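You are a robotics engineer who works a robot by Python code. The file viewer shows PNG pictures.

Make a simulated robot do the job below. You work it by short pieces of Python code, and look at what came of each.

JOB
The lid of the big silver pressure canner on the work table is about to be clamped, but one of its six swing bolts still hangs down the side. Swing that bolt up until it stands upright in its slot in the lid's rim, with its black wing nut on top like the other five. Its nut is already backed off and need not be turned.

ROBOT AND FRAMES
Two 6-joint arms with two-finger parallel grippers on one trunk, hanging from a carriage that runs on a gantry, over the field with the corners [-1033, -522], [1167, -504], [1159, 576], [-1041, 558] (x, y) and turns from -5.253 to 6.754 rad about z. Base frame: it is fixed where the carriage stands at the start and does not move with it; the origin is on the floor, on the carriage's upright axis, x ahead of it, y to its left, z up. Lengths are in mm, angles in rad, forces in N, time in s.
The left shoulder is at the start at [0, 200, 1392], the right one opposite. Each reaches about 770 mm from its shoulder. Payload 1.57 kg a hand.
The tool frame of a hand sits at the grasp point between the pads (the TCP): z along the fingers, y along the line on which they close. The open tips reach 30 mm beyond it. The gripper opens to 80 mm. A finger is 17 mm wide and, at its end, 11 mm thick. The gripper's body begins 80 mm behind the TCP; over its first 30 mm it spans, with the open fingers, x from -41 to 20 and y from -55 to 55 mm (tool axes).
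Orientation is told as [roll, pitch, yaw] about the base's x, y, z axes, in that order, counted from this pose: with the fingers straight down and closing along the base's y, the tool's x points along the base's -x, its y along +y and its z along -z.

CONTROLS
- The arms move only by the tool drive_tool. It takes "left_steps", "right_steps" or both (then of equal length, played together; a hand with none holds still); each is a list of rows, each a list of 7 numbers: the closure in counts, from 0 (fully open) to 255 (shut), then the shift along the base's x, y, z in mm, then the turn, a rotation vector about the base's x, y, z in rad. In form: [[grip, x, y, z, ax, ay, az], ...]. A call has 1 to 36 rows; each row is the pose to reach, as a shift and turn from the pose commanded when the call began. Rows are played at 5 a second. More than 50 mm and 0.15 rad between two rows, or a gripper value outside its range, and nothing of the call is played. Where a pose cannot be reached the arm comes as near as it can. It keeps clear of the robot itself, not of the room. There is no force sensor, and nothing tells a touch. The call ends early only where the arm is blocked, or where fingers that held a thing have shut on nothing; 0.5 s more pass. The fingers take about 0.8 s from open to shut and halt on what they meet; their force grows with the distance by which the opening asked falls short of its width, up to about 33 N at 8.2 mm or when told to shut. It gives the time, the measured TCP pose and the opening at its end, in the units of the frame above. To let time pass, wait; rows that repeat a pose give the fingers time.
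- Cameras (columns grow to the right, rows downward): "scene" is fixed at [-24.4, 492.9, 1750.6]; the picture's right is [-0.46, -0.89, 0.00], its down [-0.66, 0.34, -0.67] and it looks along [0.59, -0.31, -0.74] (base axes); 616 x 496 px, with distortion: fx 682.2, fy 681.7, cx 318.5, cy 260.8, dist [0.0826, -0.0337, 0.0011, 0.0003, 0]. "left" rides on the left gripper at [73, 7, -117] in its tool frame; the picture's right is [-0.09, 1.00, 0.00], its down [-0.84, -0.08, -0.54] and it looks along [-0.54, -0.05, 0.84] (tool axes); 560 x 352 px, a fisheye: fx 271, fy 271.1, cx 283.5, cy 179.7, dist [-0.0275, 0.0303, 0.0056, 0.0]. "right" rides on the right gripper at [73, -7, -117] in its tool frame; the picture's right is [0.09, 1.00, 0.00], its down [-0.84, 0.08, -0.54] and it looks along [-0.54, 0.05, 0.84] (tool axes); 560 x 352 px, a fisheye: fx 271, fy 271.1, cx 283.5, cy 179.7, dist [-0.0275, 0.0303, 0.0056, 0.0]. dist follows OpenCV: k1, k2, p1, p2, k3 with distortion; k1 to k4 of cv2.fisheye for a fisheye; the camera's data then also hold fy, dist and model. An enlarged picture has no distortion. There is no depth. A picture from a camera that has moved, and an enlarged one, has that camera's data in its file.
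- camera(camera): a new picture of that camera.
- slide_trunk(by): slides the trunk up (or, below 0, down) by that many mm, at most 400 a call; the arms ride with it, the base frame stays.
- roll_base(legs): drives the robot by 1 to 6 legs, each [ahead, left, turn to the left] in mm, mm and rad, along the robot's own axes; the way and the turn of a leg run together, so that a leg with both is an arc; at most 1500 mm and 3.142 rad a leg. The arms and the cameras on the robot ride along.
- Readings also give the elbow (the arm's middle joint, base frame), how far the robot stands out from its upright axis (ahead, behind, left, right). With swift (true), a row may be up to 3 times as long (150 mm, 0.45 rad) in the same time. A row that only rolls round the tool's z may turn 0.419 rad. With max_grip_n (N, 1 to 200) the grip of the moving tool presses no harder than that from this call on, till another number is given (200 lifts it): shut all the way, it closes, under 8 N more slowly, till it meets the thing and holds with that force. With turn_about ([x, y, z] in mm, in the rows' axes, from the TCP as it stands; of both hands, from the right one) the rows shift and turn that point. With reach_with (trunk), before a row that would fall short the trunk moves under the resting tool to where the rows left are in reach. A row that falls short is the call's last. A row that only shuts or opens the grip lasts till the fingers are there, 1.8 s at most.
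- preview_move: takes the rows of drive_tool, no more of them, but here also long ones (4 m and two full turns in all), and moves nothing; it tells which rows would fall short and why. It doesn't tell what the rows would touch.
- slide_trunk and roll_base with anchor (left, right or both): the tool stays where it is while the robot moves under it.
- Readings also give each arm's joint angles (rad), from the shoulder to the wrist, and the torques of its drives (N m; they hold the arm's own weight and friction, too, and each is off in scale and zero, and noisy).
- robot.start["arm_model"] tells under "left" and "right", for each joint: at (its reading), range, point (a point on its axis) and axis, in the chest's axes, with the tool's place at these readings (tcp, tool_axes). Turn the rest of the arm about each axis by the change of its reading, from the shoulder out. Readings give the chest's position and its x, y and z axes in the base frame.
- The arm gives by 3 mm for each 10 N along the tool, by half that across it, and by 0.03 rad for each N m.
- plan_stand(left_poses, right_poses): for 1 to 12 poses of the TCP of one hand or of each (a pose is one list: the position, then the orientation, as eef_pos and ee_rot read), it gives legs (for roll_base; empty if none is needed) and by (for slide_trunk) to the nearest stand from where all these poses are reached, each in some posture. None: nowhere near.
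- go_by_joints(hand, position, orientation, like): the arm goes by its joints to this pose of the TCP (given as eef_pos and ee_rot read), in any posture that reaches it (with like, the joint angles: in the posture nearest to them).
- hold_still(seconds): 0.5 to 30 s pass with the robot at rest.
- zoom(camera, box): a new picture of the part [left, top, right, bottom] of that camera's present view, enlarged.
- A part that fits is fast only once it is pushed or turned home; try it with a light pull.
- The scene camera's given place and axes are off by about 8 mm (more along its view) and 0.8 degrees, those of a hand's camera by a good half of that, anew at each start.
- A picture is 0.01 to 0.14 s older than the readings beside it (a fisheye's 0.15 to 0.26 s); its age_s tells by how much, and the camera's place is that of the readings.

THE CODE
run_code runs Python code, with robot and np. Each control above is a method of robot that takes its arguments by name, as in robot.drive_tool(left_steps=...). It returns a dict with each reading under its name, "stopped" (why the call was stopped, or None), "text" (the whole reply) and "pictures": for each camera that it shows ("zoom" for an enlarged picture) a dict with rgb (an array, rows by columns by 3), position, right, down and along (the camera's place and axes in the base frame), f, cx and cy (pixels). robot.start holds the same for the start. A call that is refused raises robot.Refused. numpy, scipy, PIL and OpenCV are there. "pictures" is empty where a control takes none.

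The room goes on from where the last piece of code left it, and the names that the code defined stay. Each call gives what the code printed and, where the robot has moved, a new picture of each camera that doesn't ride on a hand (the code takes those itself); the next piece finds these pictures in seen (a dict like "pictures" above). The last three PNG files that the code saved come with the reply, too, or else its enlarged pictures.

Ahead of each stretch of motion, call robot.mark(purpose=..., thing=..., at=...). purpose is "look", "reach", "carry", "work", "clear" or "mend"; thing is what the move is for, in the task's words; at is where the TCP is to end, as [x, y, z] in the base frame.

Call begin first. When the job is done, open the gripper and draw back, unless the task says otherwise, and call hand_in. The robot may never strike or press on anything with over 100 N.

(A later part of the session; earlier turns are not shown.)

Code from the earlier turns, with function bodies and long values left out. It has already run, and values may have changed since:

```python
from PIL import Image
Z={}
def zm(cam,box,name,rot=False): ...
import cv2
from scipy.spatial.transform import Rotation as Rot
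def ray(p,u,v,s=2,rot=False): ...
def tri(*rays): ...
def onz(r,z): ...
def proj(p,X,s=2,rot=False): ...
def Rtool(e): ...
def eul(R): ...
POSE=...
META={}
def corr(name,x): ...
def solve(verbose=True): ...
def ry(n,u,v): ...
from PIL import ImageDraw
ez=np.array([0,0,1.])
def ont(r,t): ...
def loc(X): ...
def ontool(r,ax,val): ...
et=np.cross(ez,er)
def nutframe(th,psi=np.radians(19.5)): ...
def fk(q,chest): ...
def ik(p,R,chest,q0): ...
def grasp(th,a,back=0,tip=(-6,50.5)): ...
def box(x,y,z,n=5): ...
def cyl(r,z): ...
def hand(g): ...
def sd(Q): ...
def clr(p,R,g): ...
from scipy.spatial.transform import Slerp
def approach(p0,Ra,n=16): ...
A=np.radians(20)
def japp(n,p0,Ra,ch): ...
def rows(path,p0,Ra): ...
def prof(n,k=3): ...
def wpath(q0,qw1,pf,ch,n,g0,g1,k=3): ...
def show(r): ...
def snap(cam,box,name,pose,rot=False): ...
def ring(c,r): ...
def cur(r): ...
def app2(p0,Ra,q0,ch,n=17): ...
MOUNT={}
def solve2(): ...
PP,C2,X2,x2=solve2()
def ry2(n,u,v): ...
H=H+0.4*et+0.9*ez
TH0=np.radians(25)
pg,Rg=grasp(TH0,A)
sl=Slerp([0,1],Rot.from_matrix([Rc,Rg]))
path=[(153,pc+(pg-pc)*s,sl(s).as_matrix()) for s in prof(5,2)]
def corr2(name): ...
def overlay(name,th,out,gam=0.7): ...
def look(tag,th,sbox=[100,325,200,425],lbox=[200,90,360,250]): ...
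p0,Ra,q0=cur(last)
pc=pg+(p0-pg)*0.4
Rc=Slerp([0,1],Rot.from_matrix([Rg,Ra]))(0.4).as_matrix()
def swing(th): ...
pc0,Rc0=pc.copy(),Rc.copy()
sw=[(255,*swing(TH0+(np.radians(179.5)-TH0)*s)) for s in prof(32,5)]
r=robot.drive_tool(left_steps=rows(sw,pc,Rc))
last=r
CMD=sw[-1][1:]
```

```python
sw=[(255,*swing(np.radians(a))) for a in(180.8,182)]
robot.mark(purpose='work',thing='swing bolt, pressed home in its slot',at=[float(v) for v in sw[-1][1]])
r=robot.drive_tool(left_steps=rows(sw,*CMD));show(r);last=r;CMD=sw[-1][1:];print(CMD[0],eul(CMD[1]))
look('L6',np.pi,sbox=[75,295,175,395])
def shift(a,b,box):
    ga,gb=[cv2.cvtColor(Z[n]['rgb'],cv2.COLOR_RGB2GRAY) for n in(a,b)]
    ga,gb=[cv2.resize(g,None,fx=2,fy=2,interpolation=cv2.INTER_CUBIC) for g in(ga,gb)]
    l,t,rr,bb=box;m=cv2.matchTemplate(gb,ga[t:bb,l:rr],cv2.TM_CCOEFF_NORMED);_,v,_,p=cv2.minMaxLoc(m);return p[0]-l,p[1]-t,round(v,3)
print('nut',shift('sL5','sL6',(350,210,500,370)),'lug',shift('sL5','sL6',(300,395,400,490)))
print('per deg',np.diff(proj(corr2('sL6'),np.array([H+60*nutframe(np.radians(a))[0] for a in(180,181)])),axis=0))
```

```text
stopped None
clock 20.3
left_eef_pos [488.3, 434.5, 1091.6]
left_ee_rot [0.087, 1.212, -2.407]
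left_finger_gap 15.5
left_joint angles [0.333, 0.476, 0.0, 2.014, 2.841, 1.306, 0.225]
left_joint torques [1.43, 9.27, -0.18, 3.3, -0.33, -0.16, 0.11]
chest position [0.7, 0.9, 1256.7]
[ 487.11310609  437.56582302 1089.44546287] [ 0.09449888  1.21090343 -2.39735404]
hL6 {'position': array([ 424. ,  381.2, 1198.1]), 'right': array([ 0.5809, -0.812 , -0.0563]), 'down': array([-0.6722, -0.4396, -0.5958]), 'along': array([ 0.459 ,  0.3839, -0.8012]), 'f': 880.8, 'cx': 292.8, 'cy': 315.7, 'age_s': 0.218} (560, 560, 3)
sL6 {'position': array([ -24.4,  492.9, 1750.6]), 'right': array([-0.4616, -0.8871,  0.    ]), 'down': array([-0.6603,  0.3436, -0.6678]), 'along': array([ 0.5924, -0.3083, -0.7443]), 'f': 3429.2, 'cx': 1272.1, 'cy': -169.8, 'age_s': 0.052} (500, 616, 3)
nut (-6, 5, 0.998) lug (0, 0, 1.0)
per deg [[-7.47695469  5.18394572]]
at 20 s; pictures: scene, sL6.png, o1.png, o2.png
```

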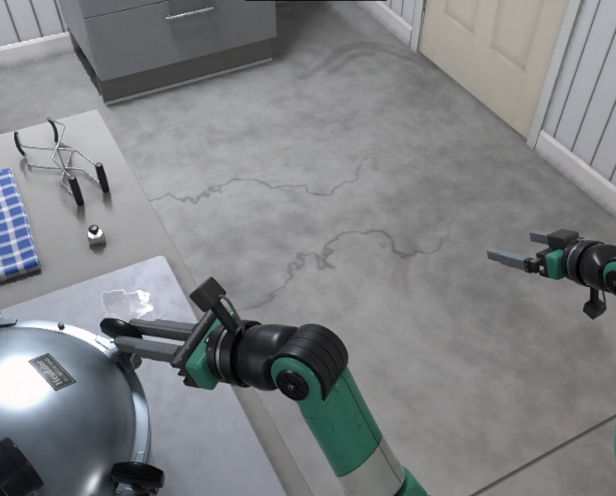

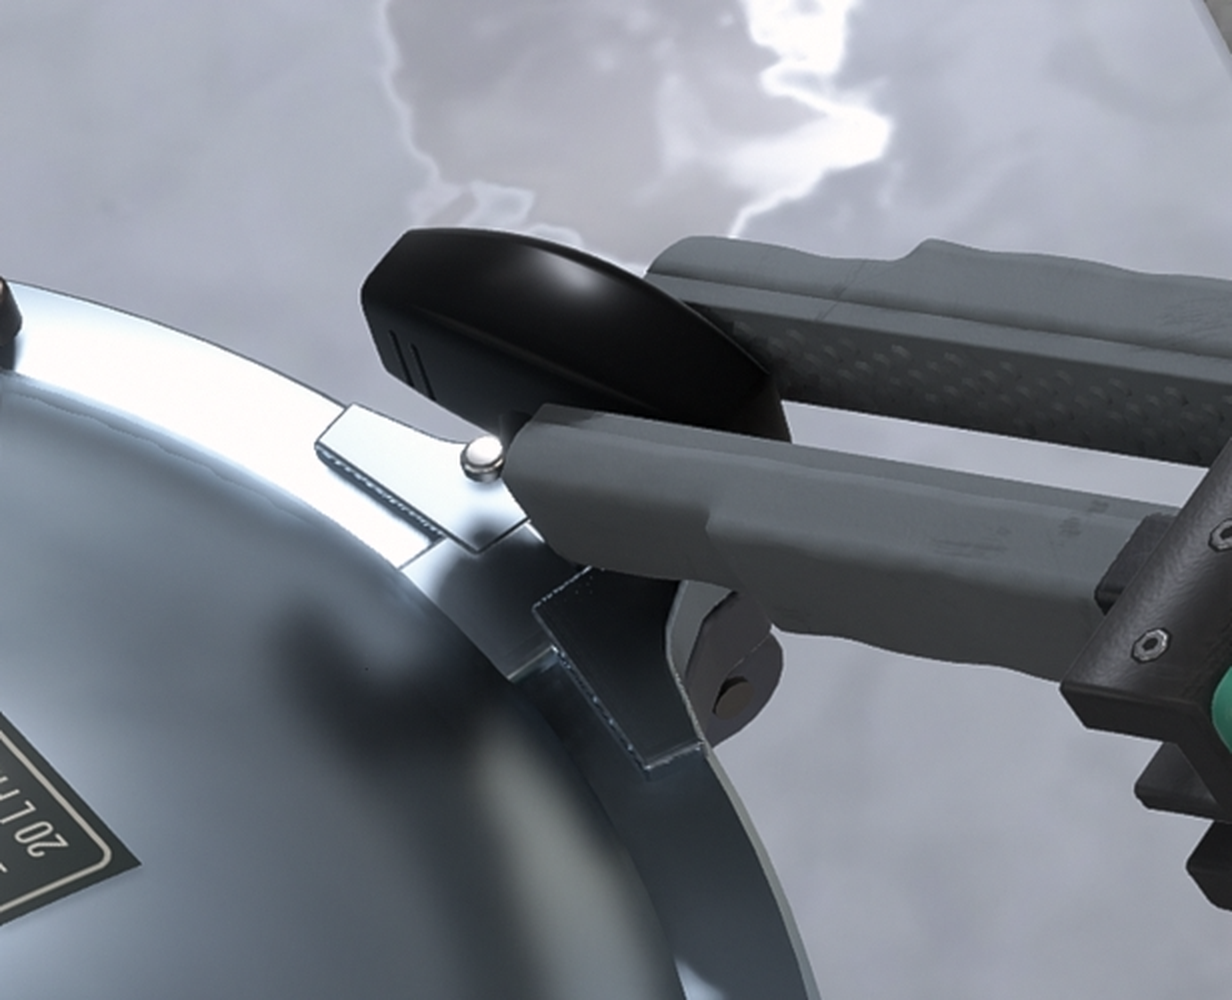

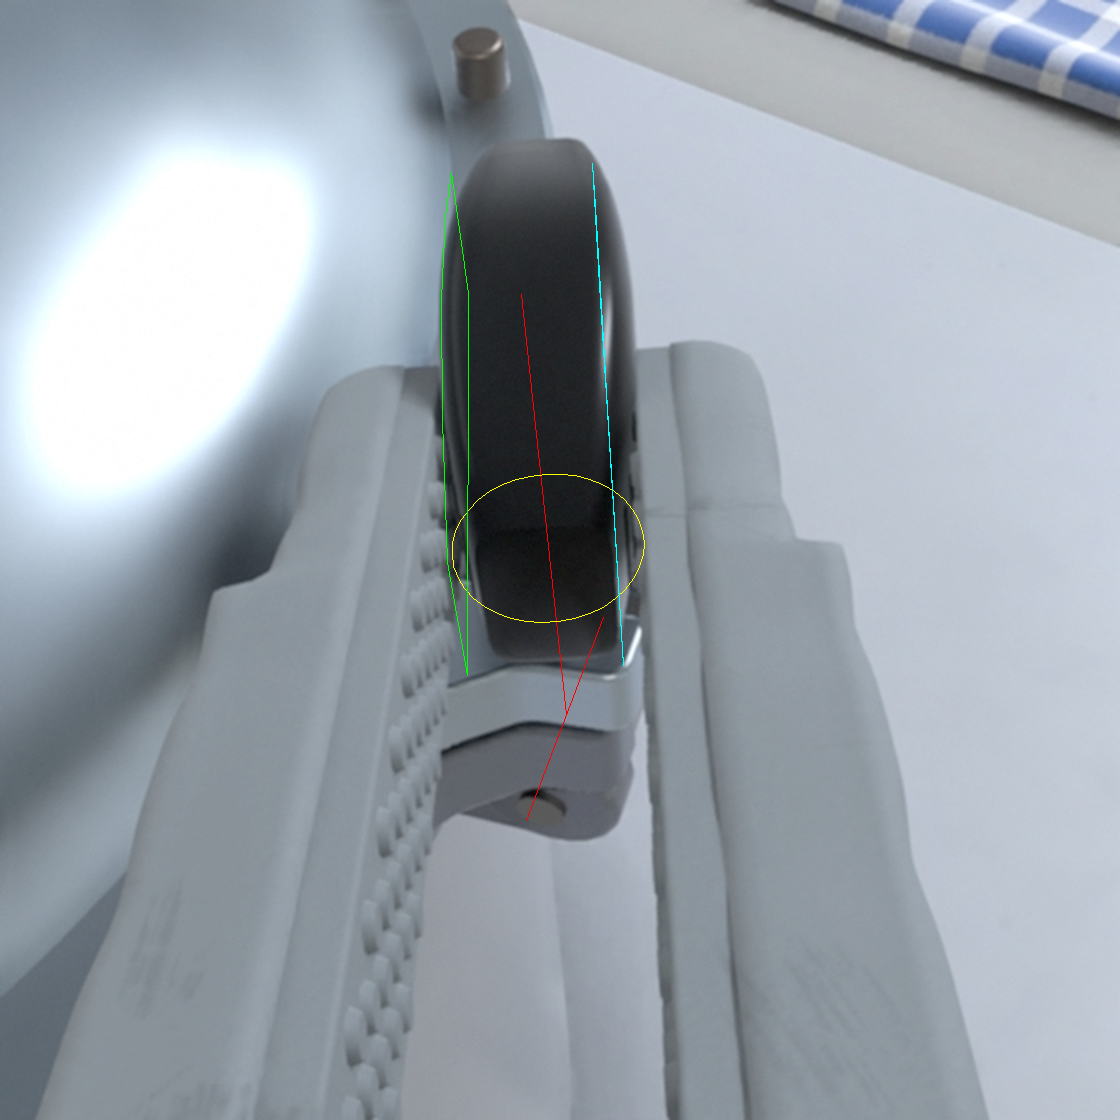

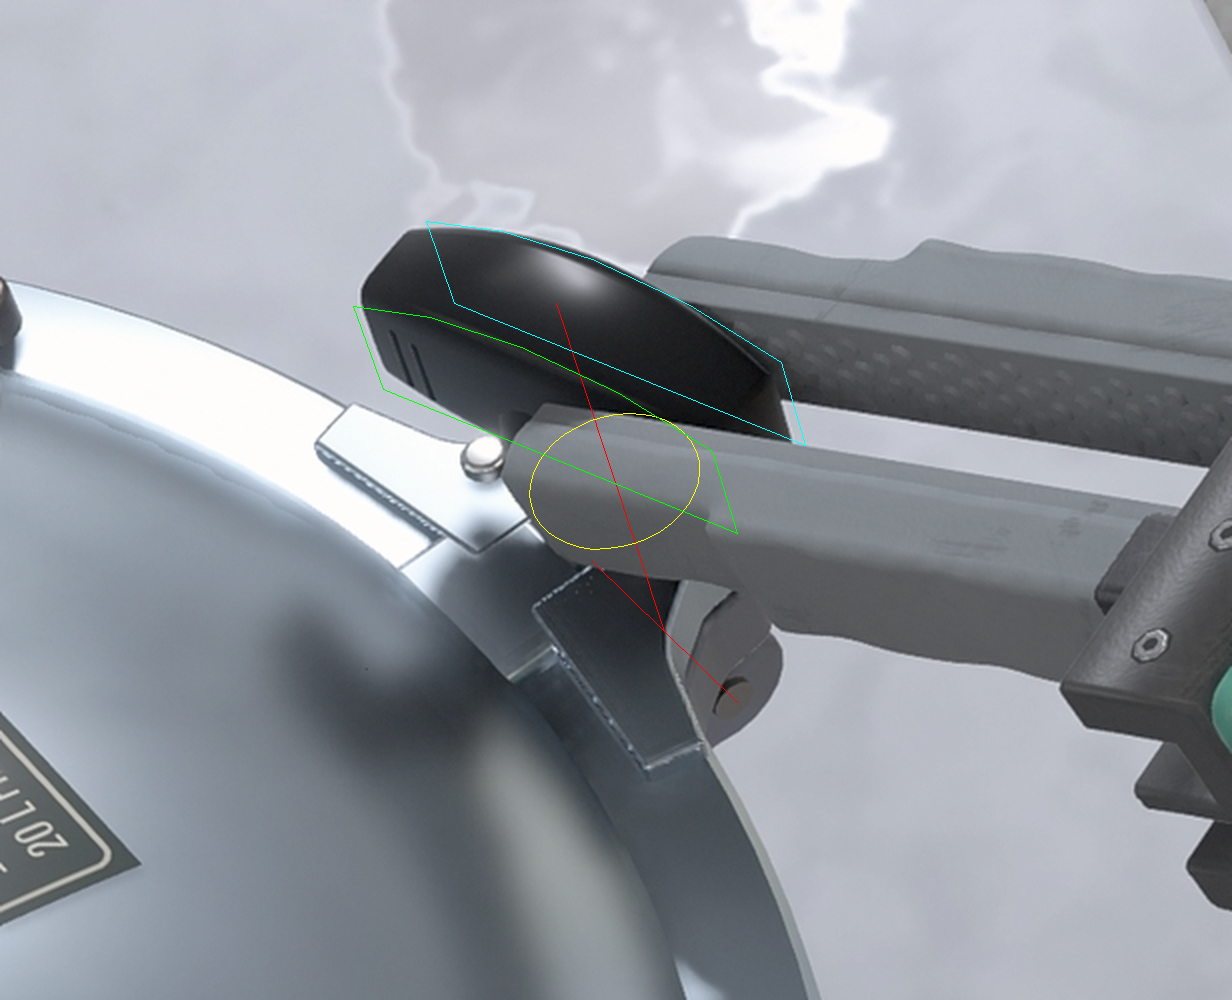

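```python
pe=CMD[0]-95*CMD[1][:,2]+np.array([10,-20,10])
robot.mark(purpose='clear',thing='wing nut of the swing bolt',at=[float(v) for v in pe])
r=robot.drive_tool(left_steps=[[128,0,0,0,0,0,0]]);show(r);last=r
look('L7',np.pi,sbox=[75,295,175,395])
print('nut',shift('sL6','sL7',(350,210,500,370)),'lug',shift('sL6','sL7',(300,395,400,490)))
c=CMD[0]-50*CMD[1][:,2]
out=[(128*(1-s),(1-s)**2*CMD[0]+2*s*(1-s)*c+s*s*pe,CMD[1]) for s in prof(7,3)]
print(robot.preview_move(left_steps=rows(out,*CMD))['text'],[min(clr(p,R,80*(1-g/255)).values()) for g,p,R in out])
```

```text
stopped None
clock 21.1
left_eef_pos [487.0, 436.7, 1089.0]
left_ee_rot [0.091, 1.212, -2.402]
left_finger_gap 39.3
left_joint angles [0.335, 0.473, 0.0, 2.014, 2.845, 1.304, 0.225]
left_joint torques [-0.02, 11.42, -0.2, 4.09, -0.21, -0.96, 0.01]
chest position [0.4, 0.8, 1256.7]
hL7 {'position': array([ 422.2,  380.9, 1198.3]), 'right': array([ 0.5805, -0.8125, -0.0537]), 'down': array([-0.672 , -0.4408, -0.5949]), 'along': array([ 0.4597,  0.3815, -0.802 ]), 'f': 880.8, 'cx': 292.8, 'cy': 315.7, 'age_s': 0.216} (560, 560, 3)
sL7 {'position': array([ -24.4,  492.9, 1750.6]), 'right': array([-0.4616, -0.8871,  0.    ]), 'down': array([-0.6603,  0.3436, -0.6678]), 'along': array([ 0.5924, -0.3083, -0.7443]), 'f': 3429.2, 'cx': 1272.1, 'cy': -169.8, 'age_s': 0.051} (500, 616, 3)
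nut (0, 0, 1.0) lug (0, 0, 1.0)
every row is in reach [13, 18, 28, 38, 52, 63, 69]
at 21 s; pictures: scene, sL7.png, o1.png, o2.png
```

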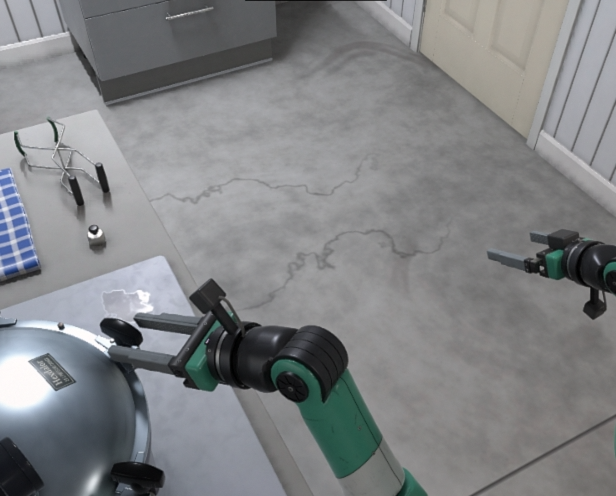

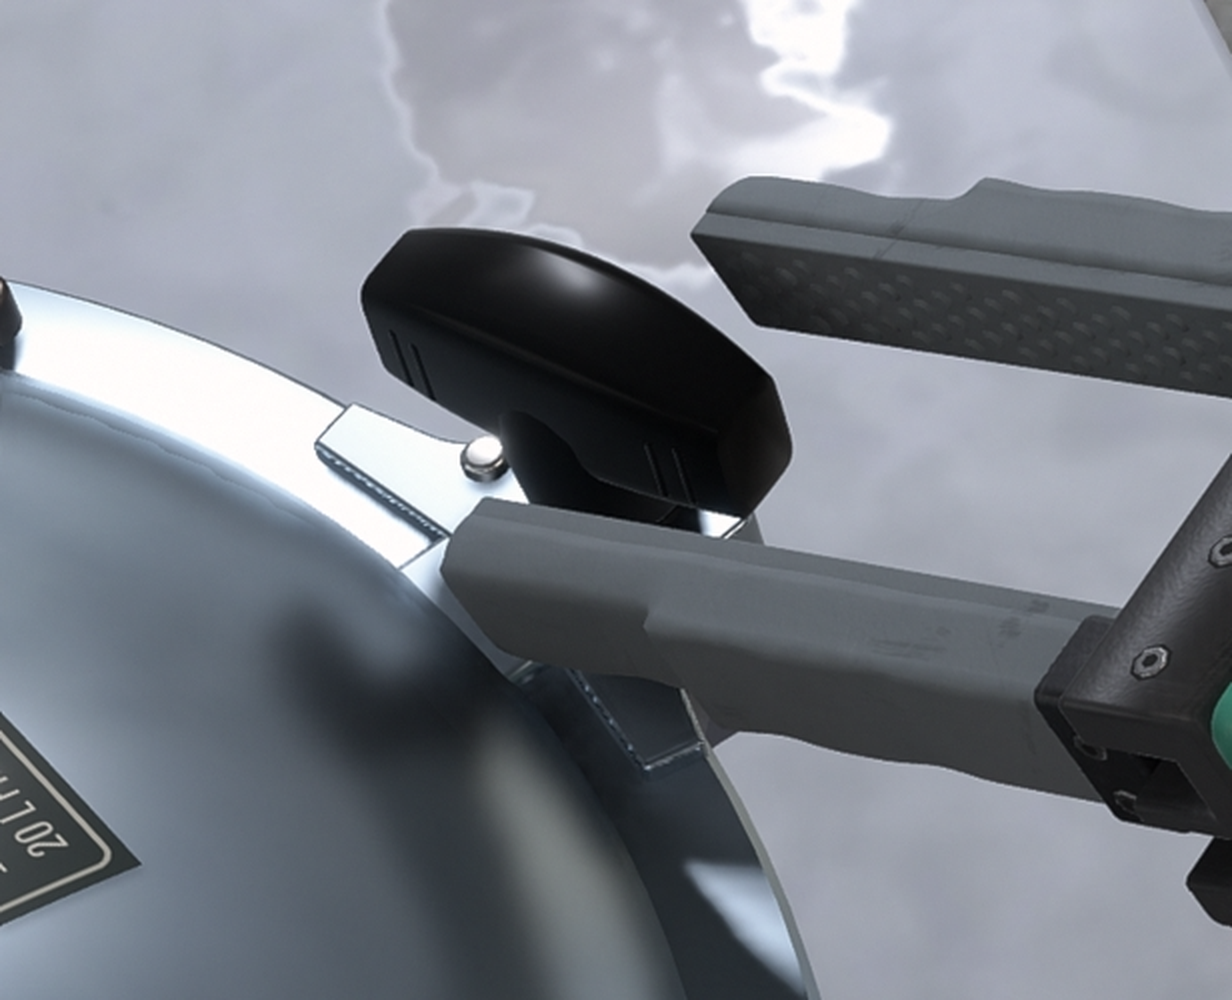

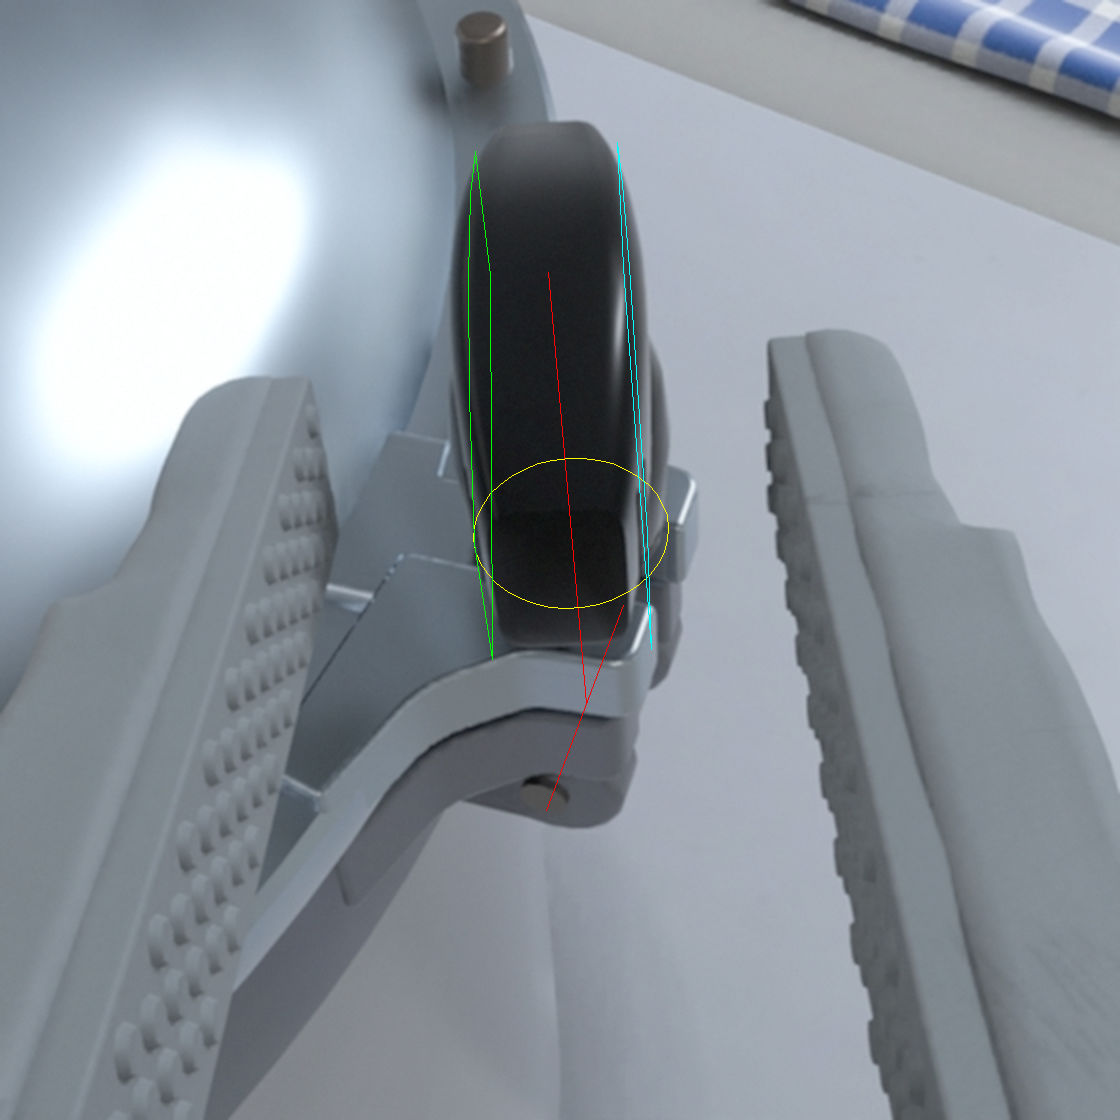

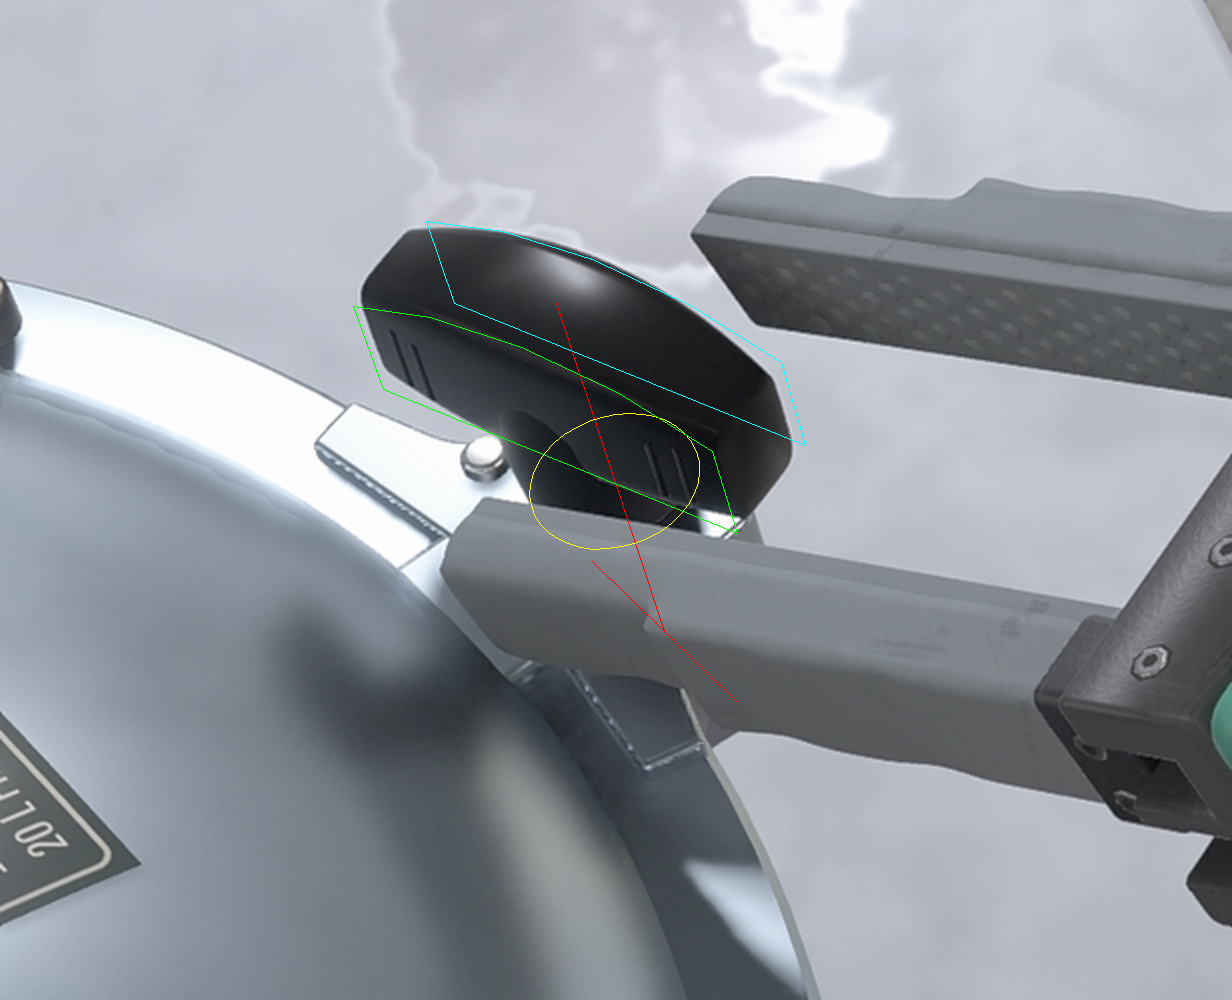

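```python
pe2=CMD[0]-105*CMD[1][:,2]+np.array([20,-55,10])
c=CMD[0]-65*CMD[1][:,2]
out2=[(128*(1-s),(1-s)**2*CMD[0]+2*s*(1-s)*c+s*s*pe2,CMD[1]) for s in prof(8,3)]
if 'every row' in robot.preview_move(left_steps=rows(out2,*CMD))['text']:out,pe=out2,pe2
robot.mark(purpose='clear',thing='wing nut of the swing bolt',at=[float(v) for v in pe])
r=robot.drive_tool(left_steps=rows(out,*CMD));show(r);last=r
look('L8',np.pi,sbox=[75,295,175,395],lbox=[60,100,360,300])
print('nut',shift('sL7','sL8',(350,210,500,370)),'lug',shift('sL7','sL8',(300,395,400,490)))
zm('left',[0,0,560,352],'fin');
```

```text
stopped None
clock 23.3
left_eef_pos [429.6, 326.3, 1138.3]
left_ee_rot [0.098, 1.209, -2.393]
left_finger_gap 77.7
left_joint angles [-0.002, 0.461, 0.0, 2.41, 2.536, 1.71, 0.201]
left_joint torques [0.16, 9.75, -0.11, 2.48, -0.12, -0.95, 0.0]
chest position [0.4, 0.8, 1256.7]
hL8 {'position': array([ 363.7,  271.5, 1247. ]), 'right': array([ 0.5837, -0.8102, -0.0529]), 'down': array([-0.6705, -0.4444, -0.5941]), 'along': array([ 0.4578,  0.3822, -0.8026]), 'f': 372.2, 'cx': 443.1, 'cy': 235.6, 'age_s': 0.212} (560, 560, 3)
sL8 {'position': array([ -24.4,  492.9, 1750.6]), 'right': array([-0.4616, -0.8871,  0.    ]), 'down': array([-0.6603,  0.3436, -0.6678]), 'along': array([ 0.5924, -0.3083, -0.7443]), 'f': 3429.2, 'cx': 1272.1, 'cy': -169.8, 'age_s': 0.047} (500, 616, 3)
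nut (0, 0, 1.0) lug (0, 0, 1.0)
fin {'position': array([ 363.7,  271.5, 1247. ]), 'right': array([ 0.5837, -0.8102, -0.0529]), 'down': array([-0.6705, -0.4444, -0.5941]), 'along': array([ 0.4578,  0.3822, -0.8026]), 'f': 130.6, 'cx': 279.8, 'cy': 279.8, 'age_s': 0.212} (560, 560, 3)
at 23 s; pictures: scene, o1.png, o2.png, fin.png
```

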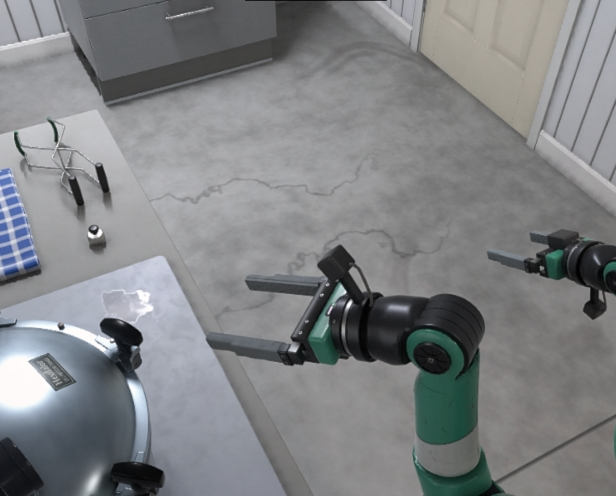

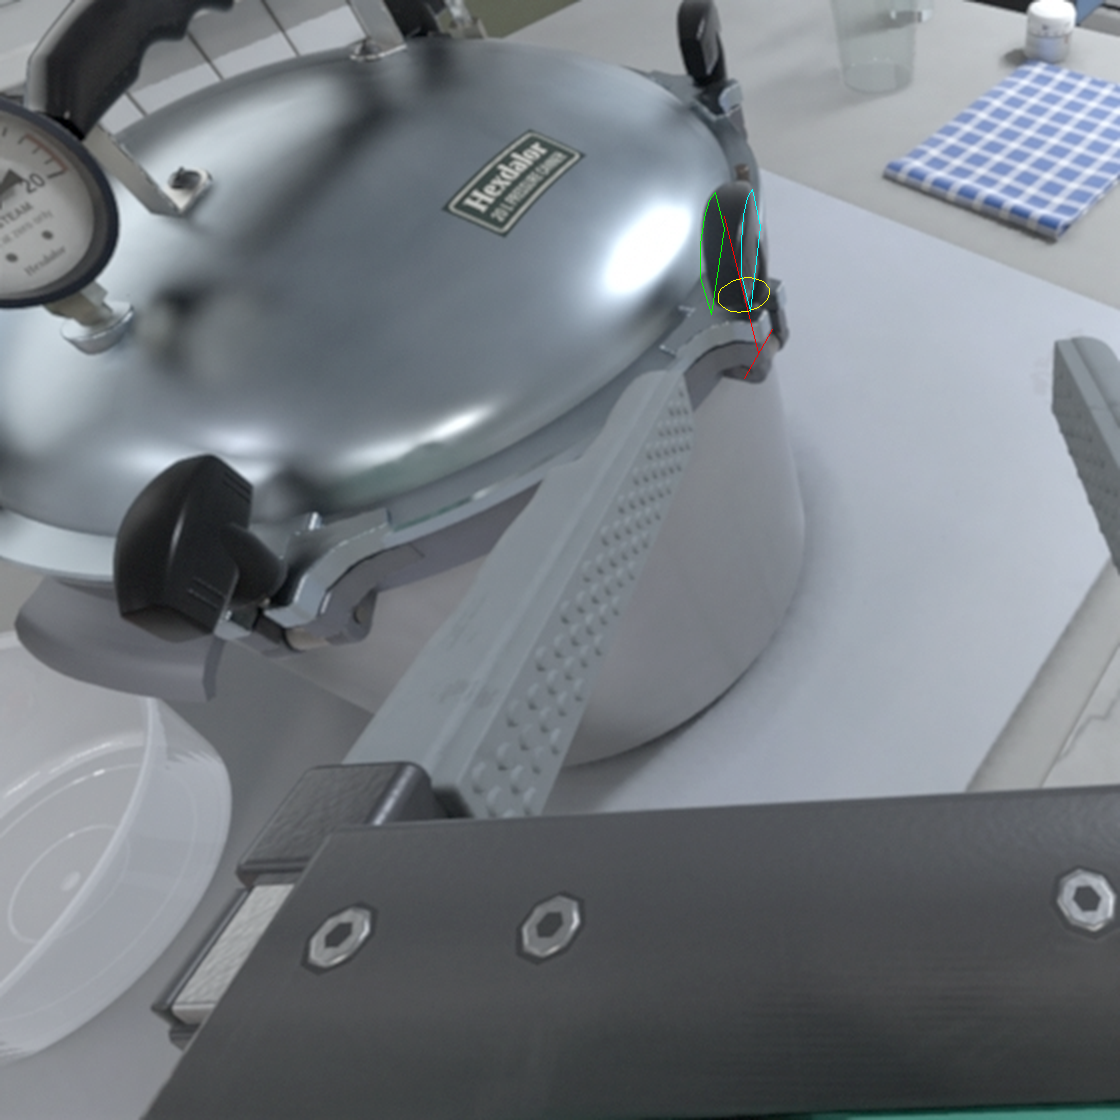

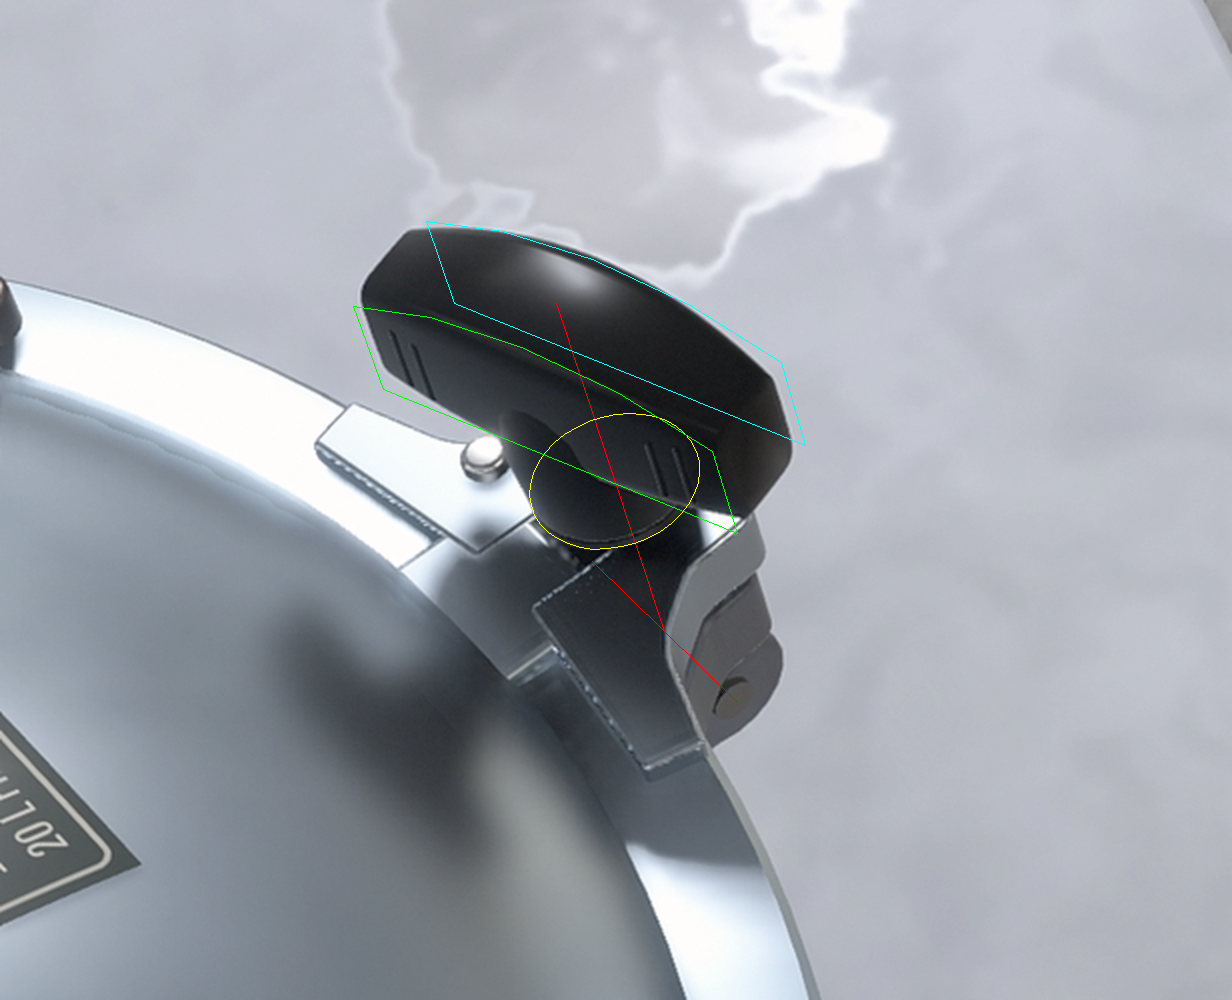

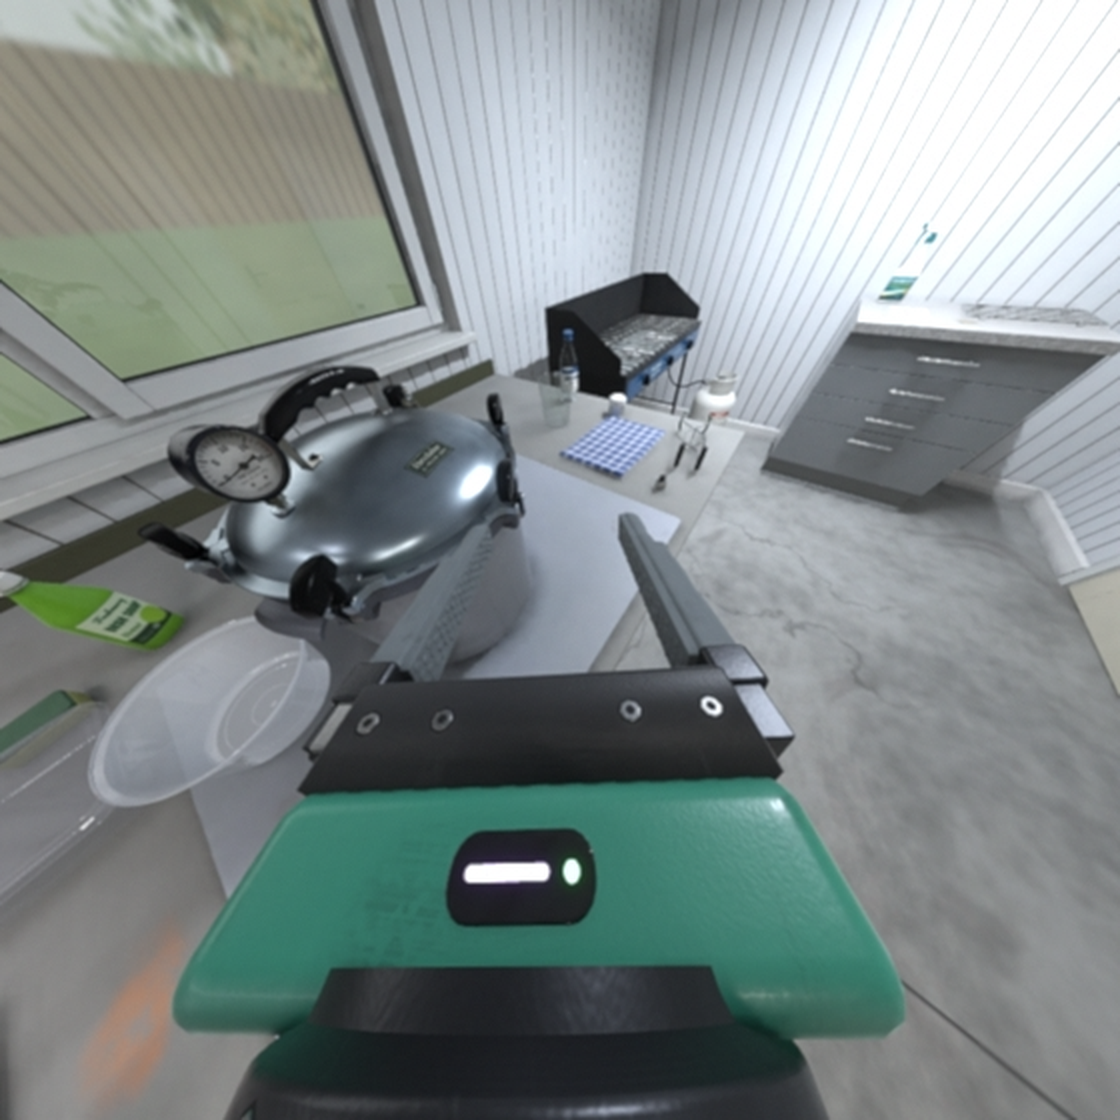

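Request:
hand_in()

```text
Handed in.
```

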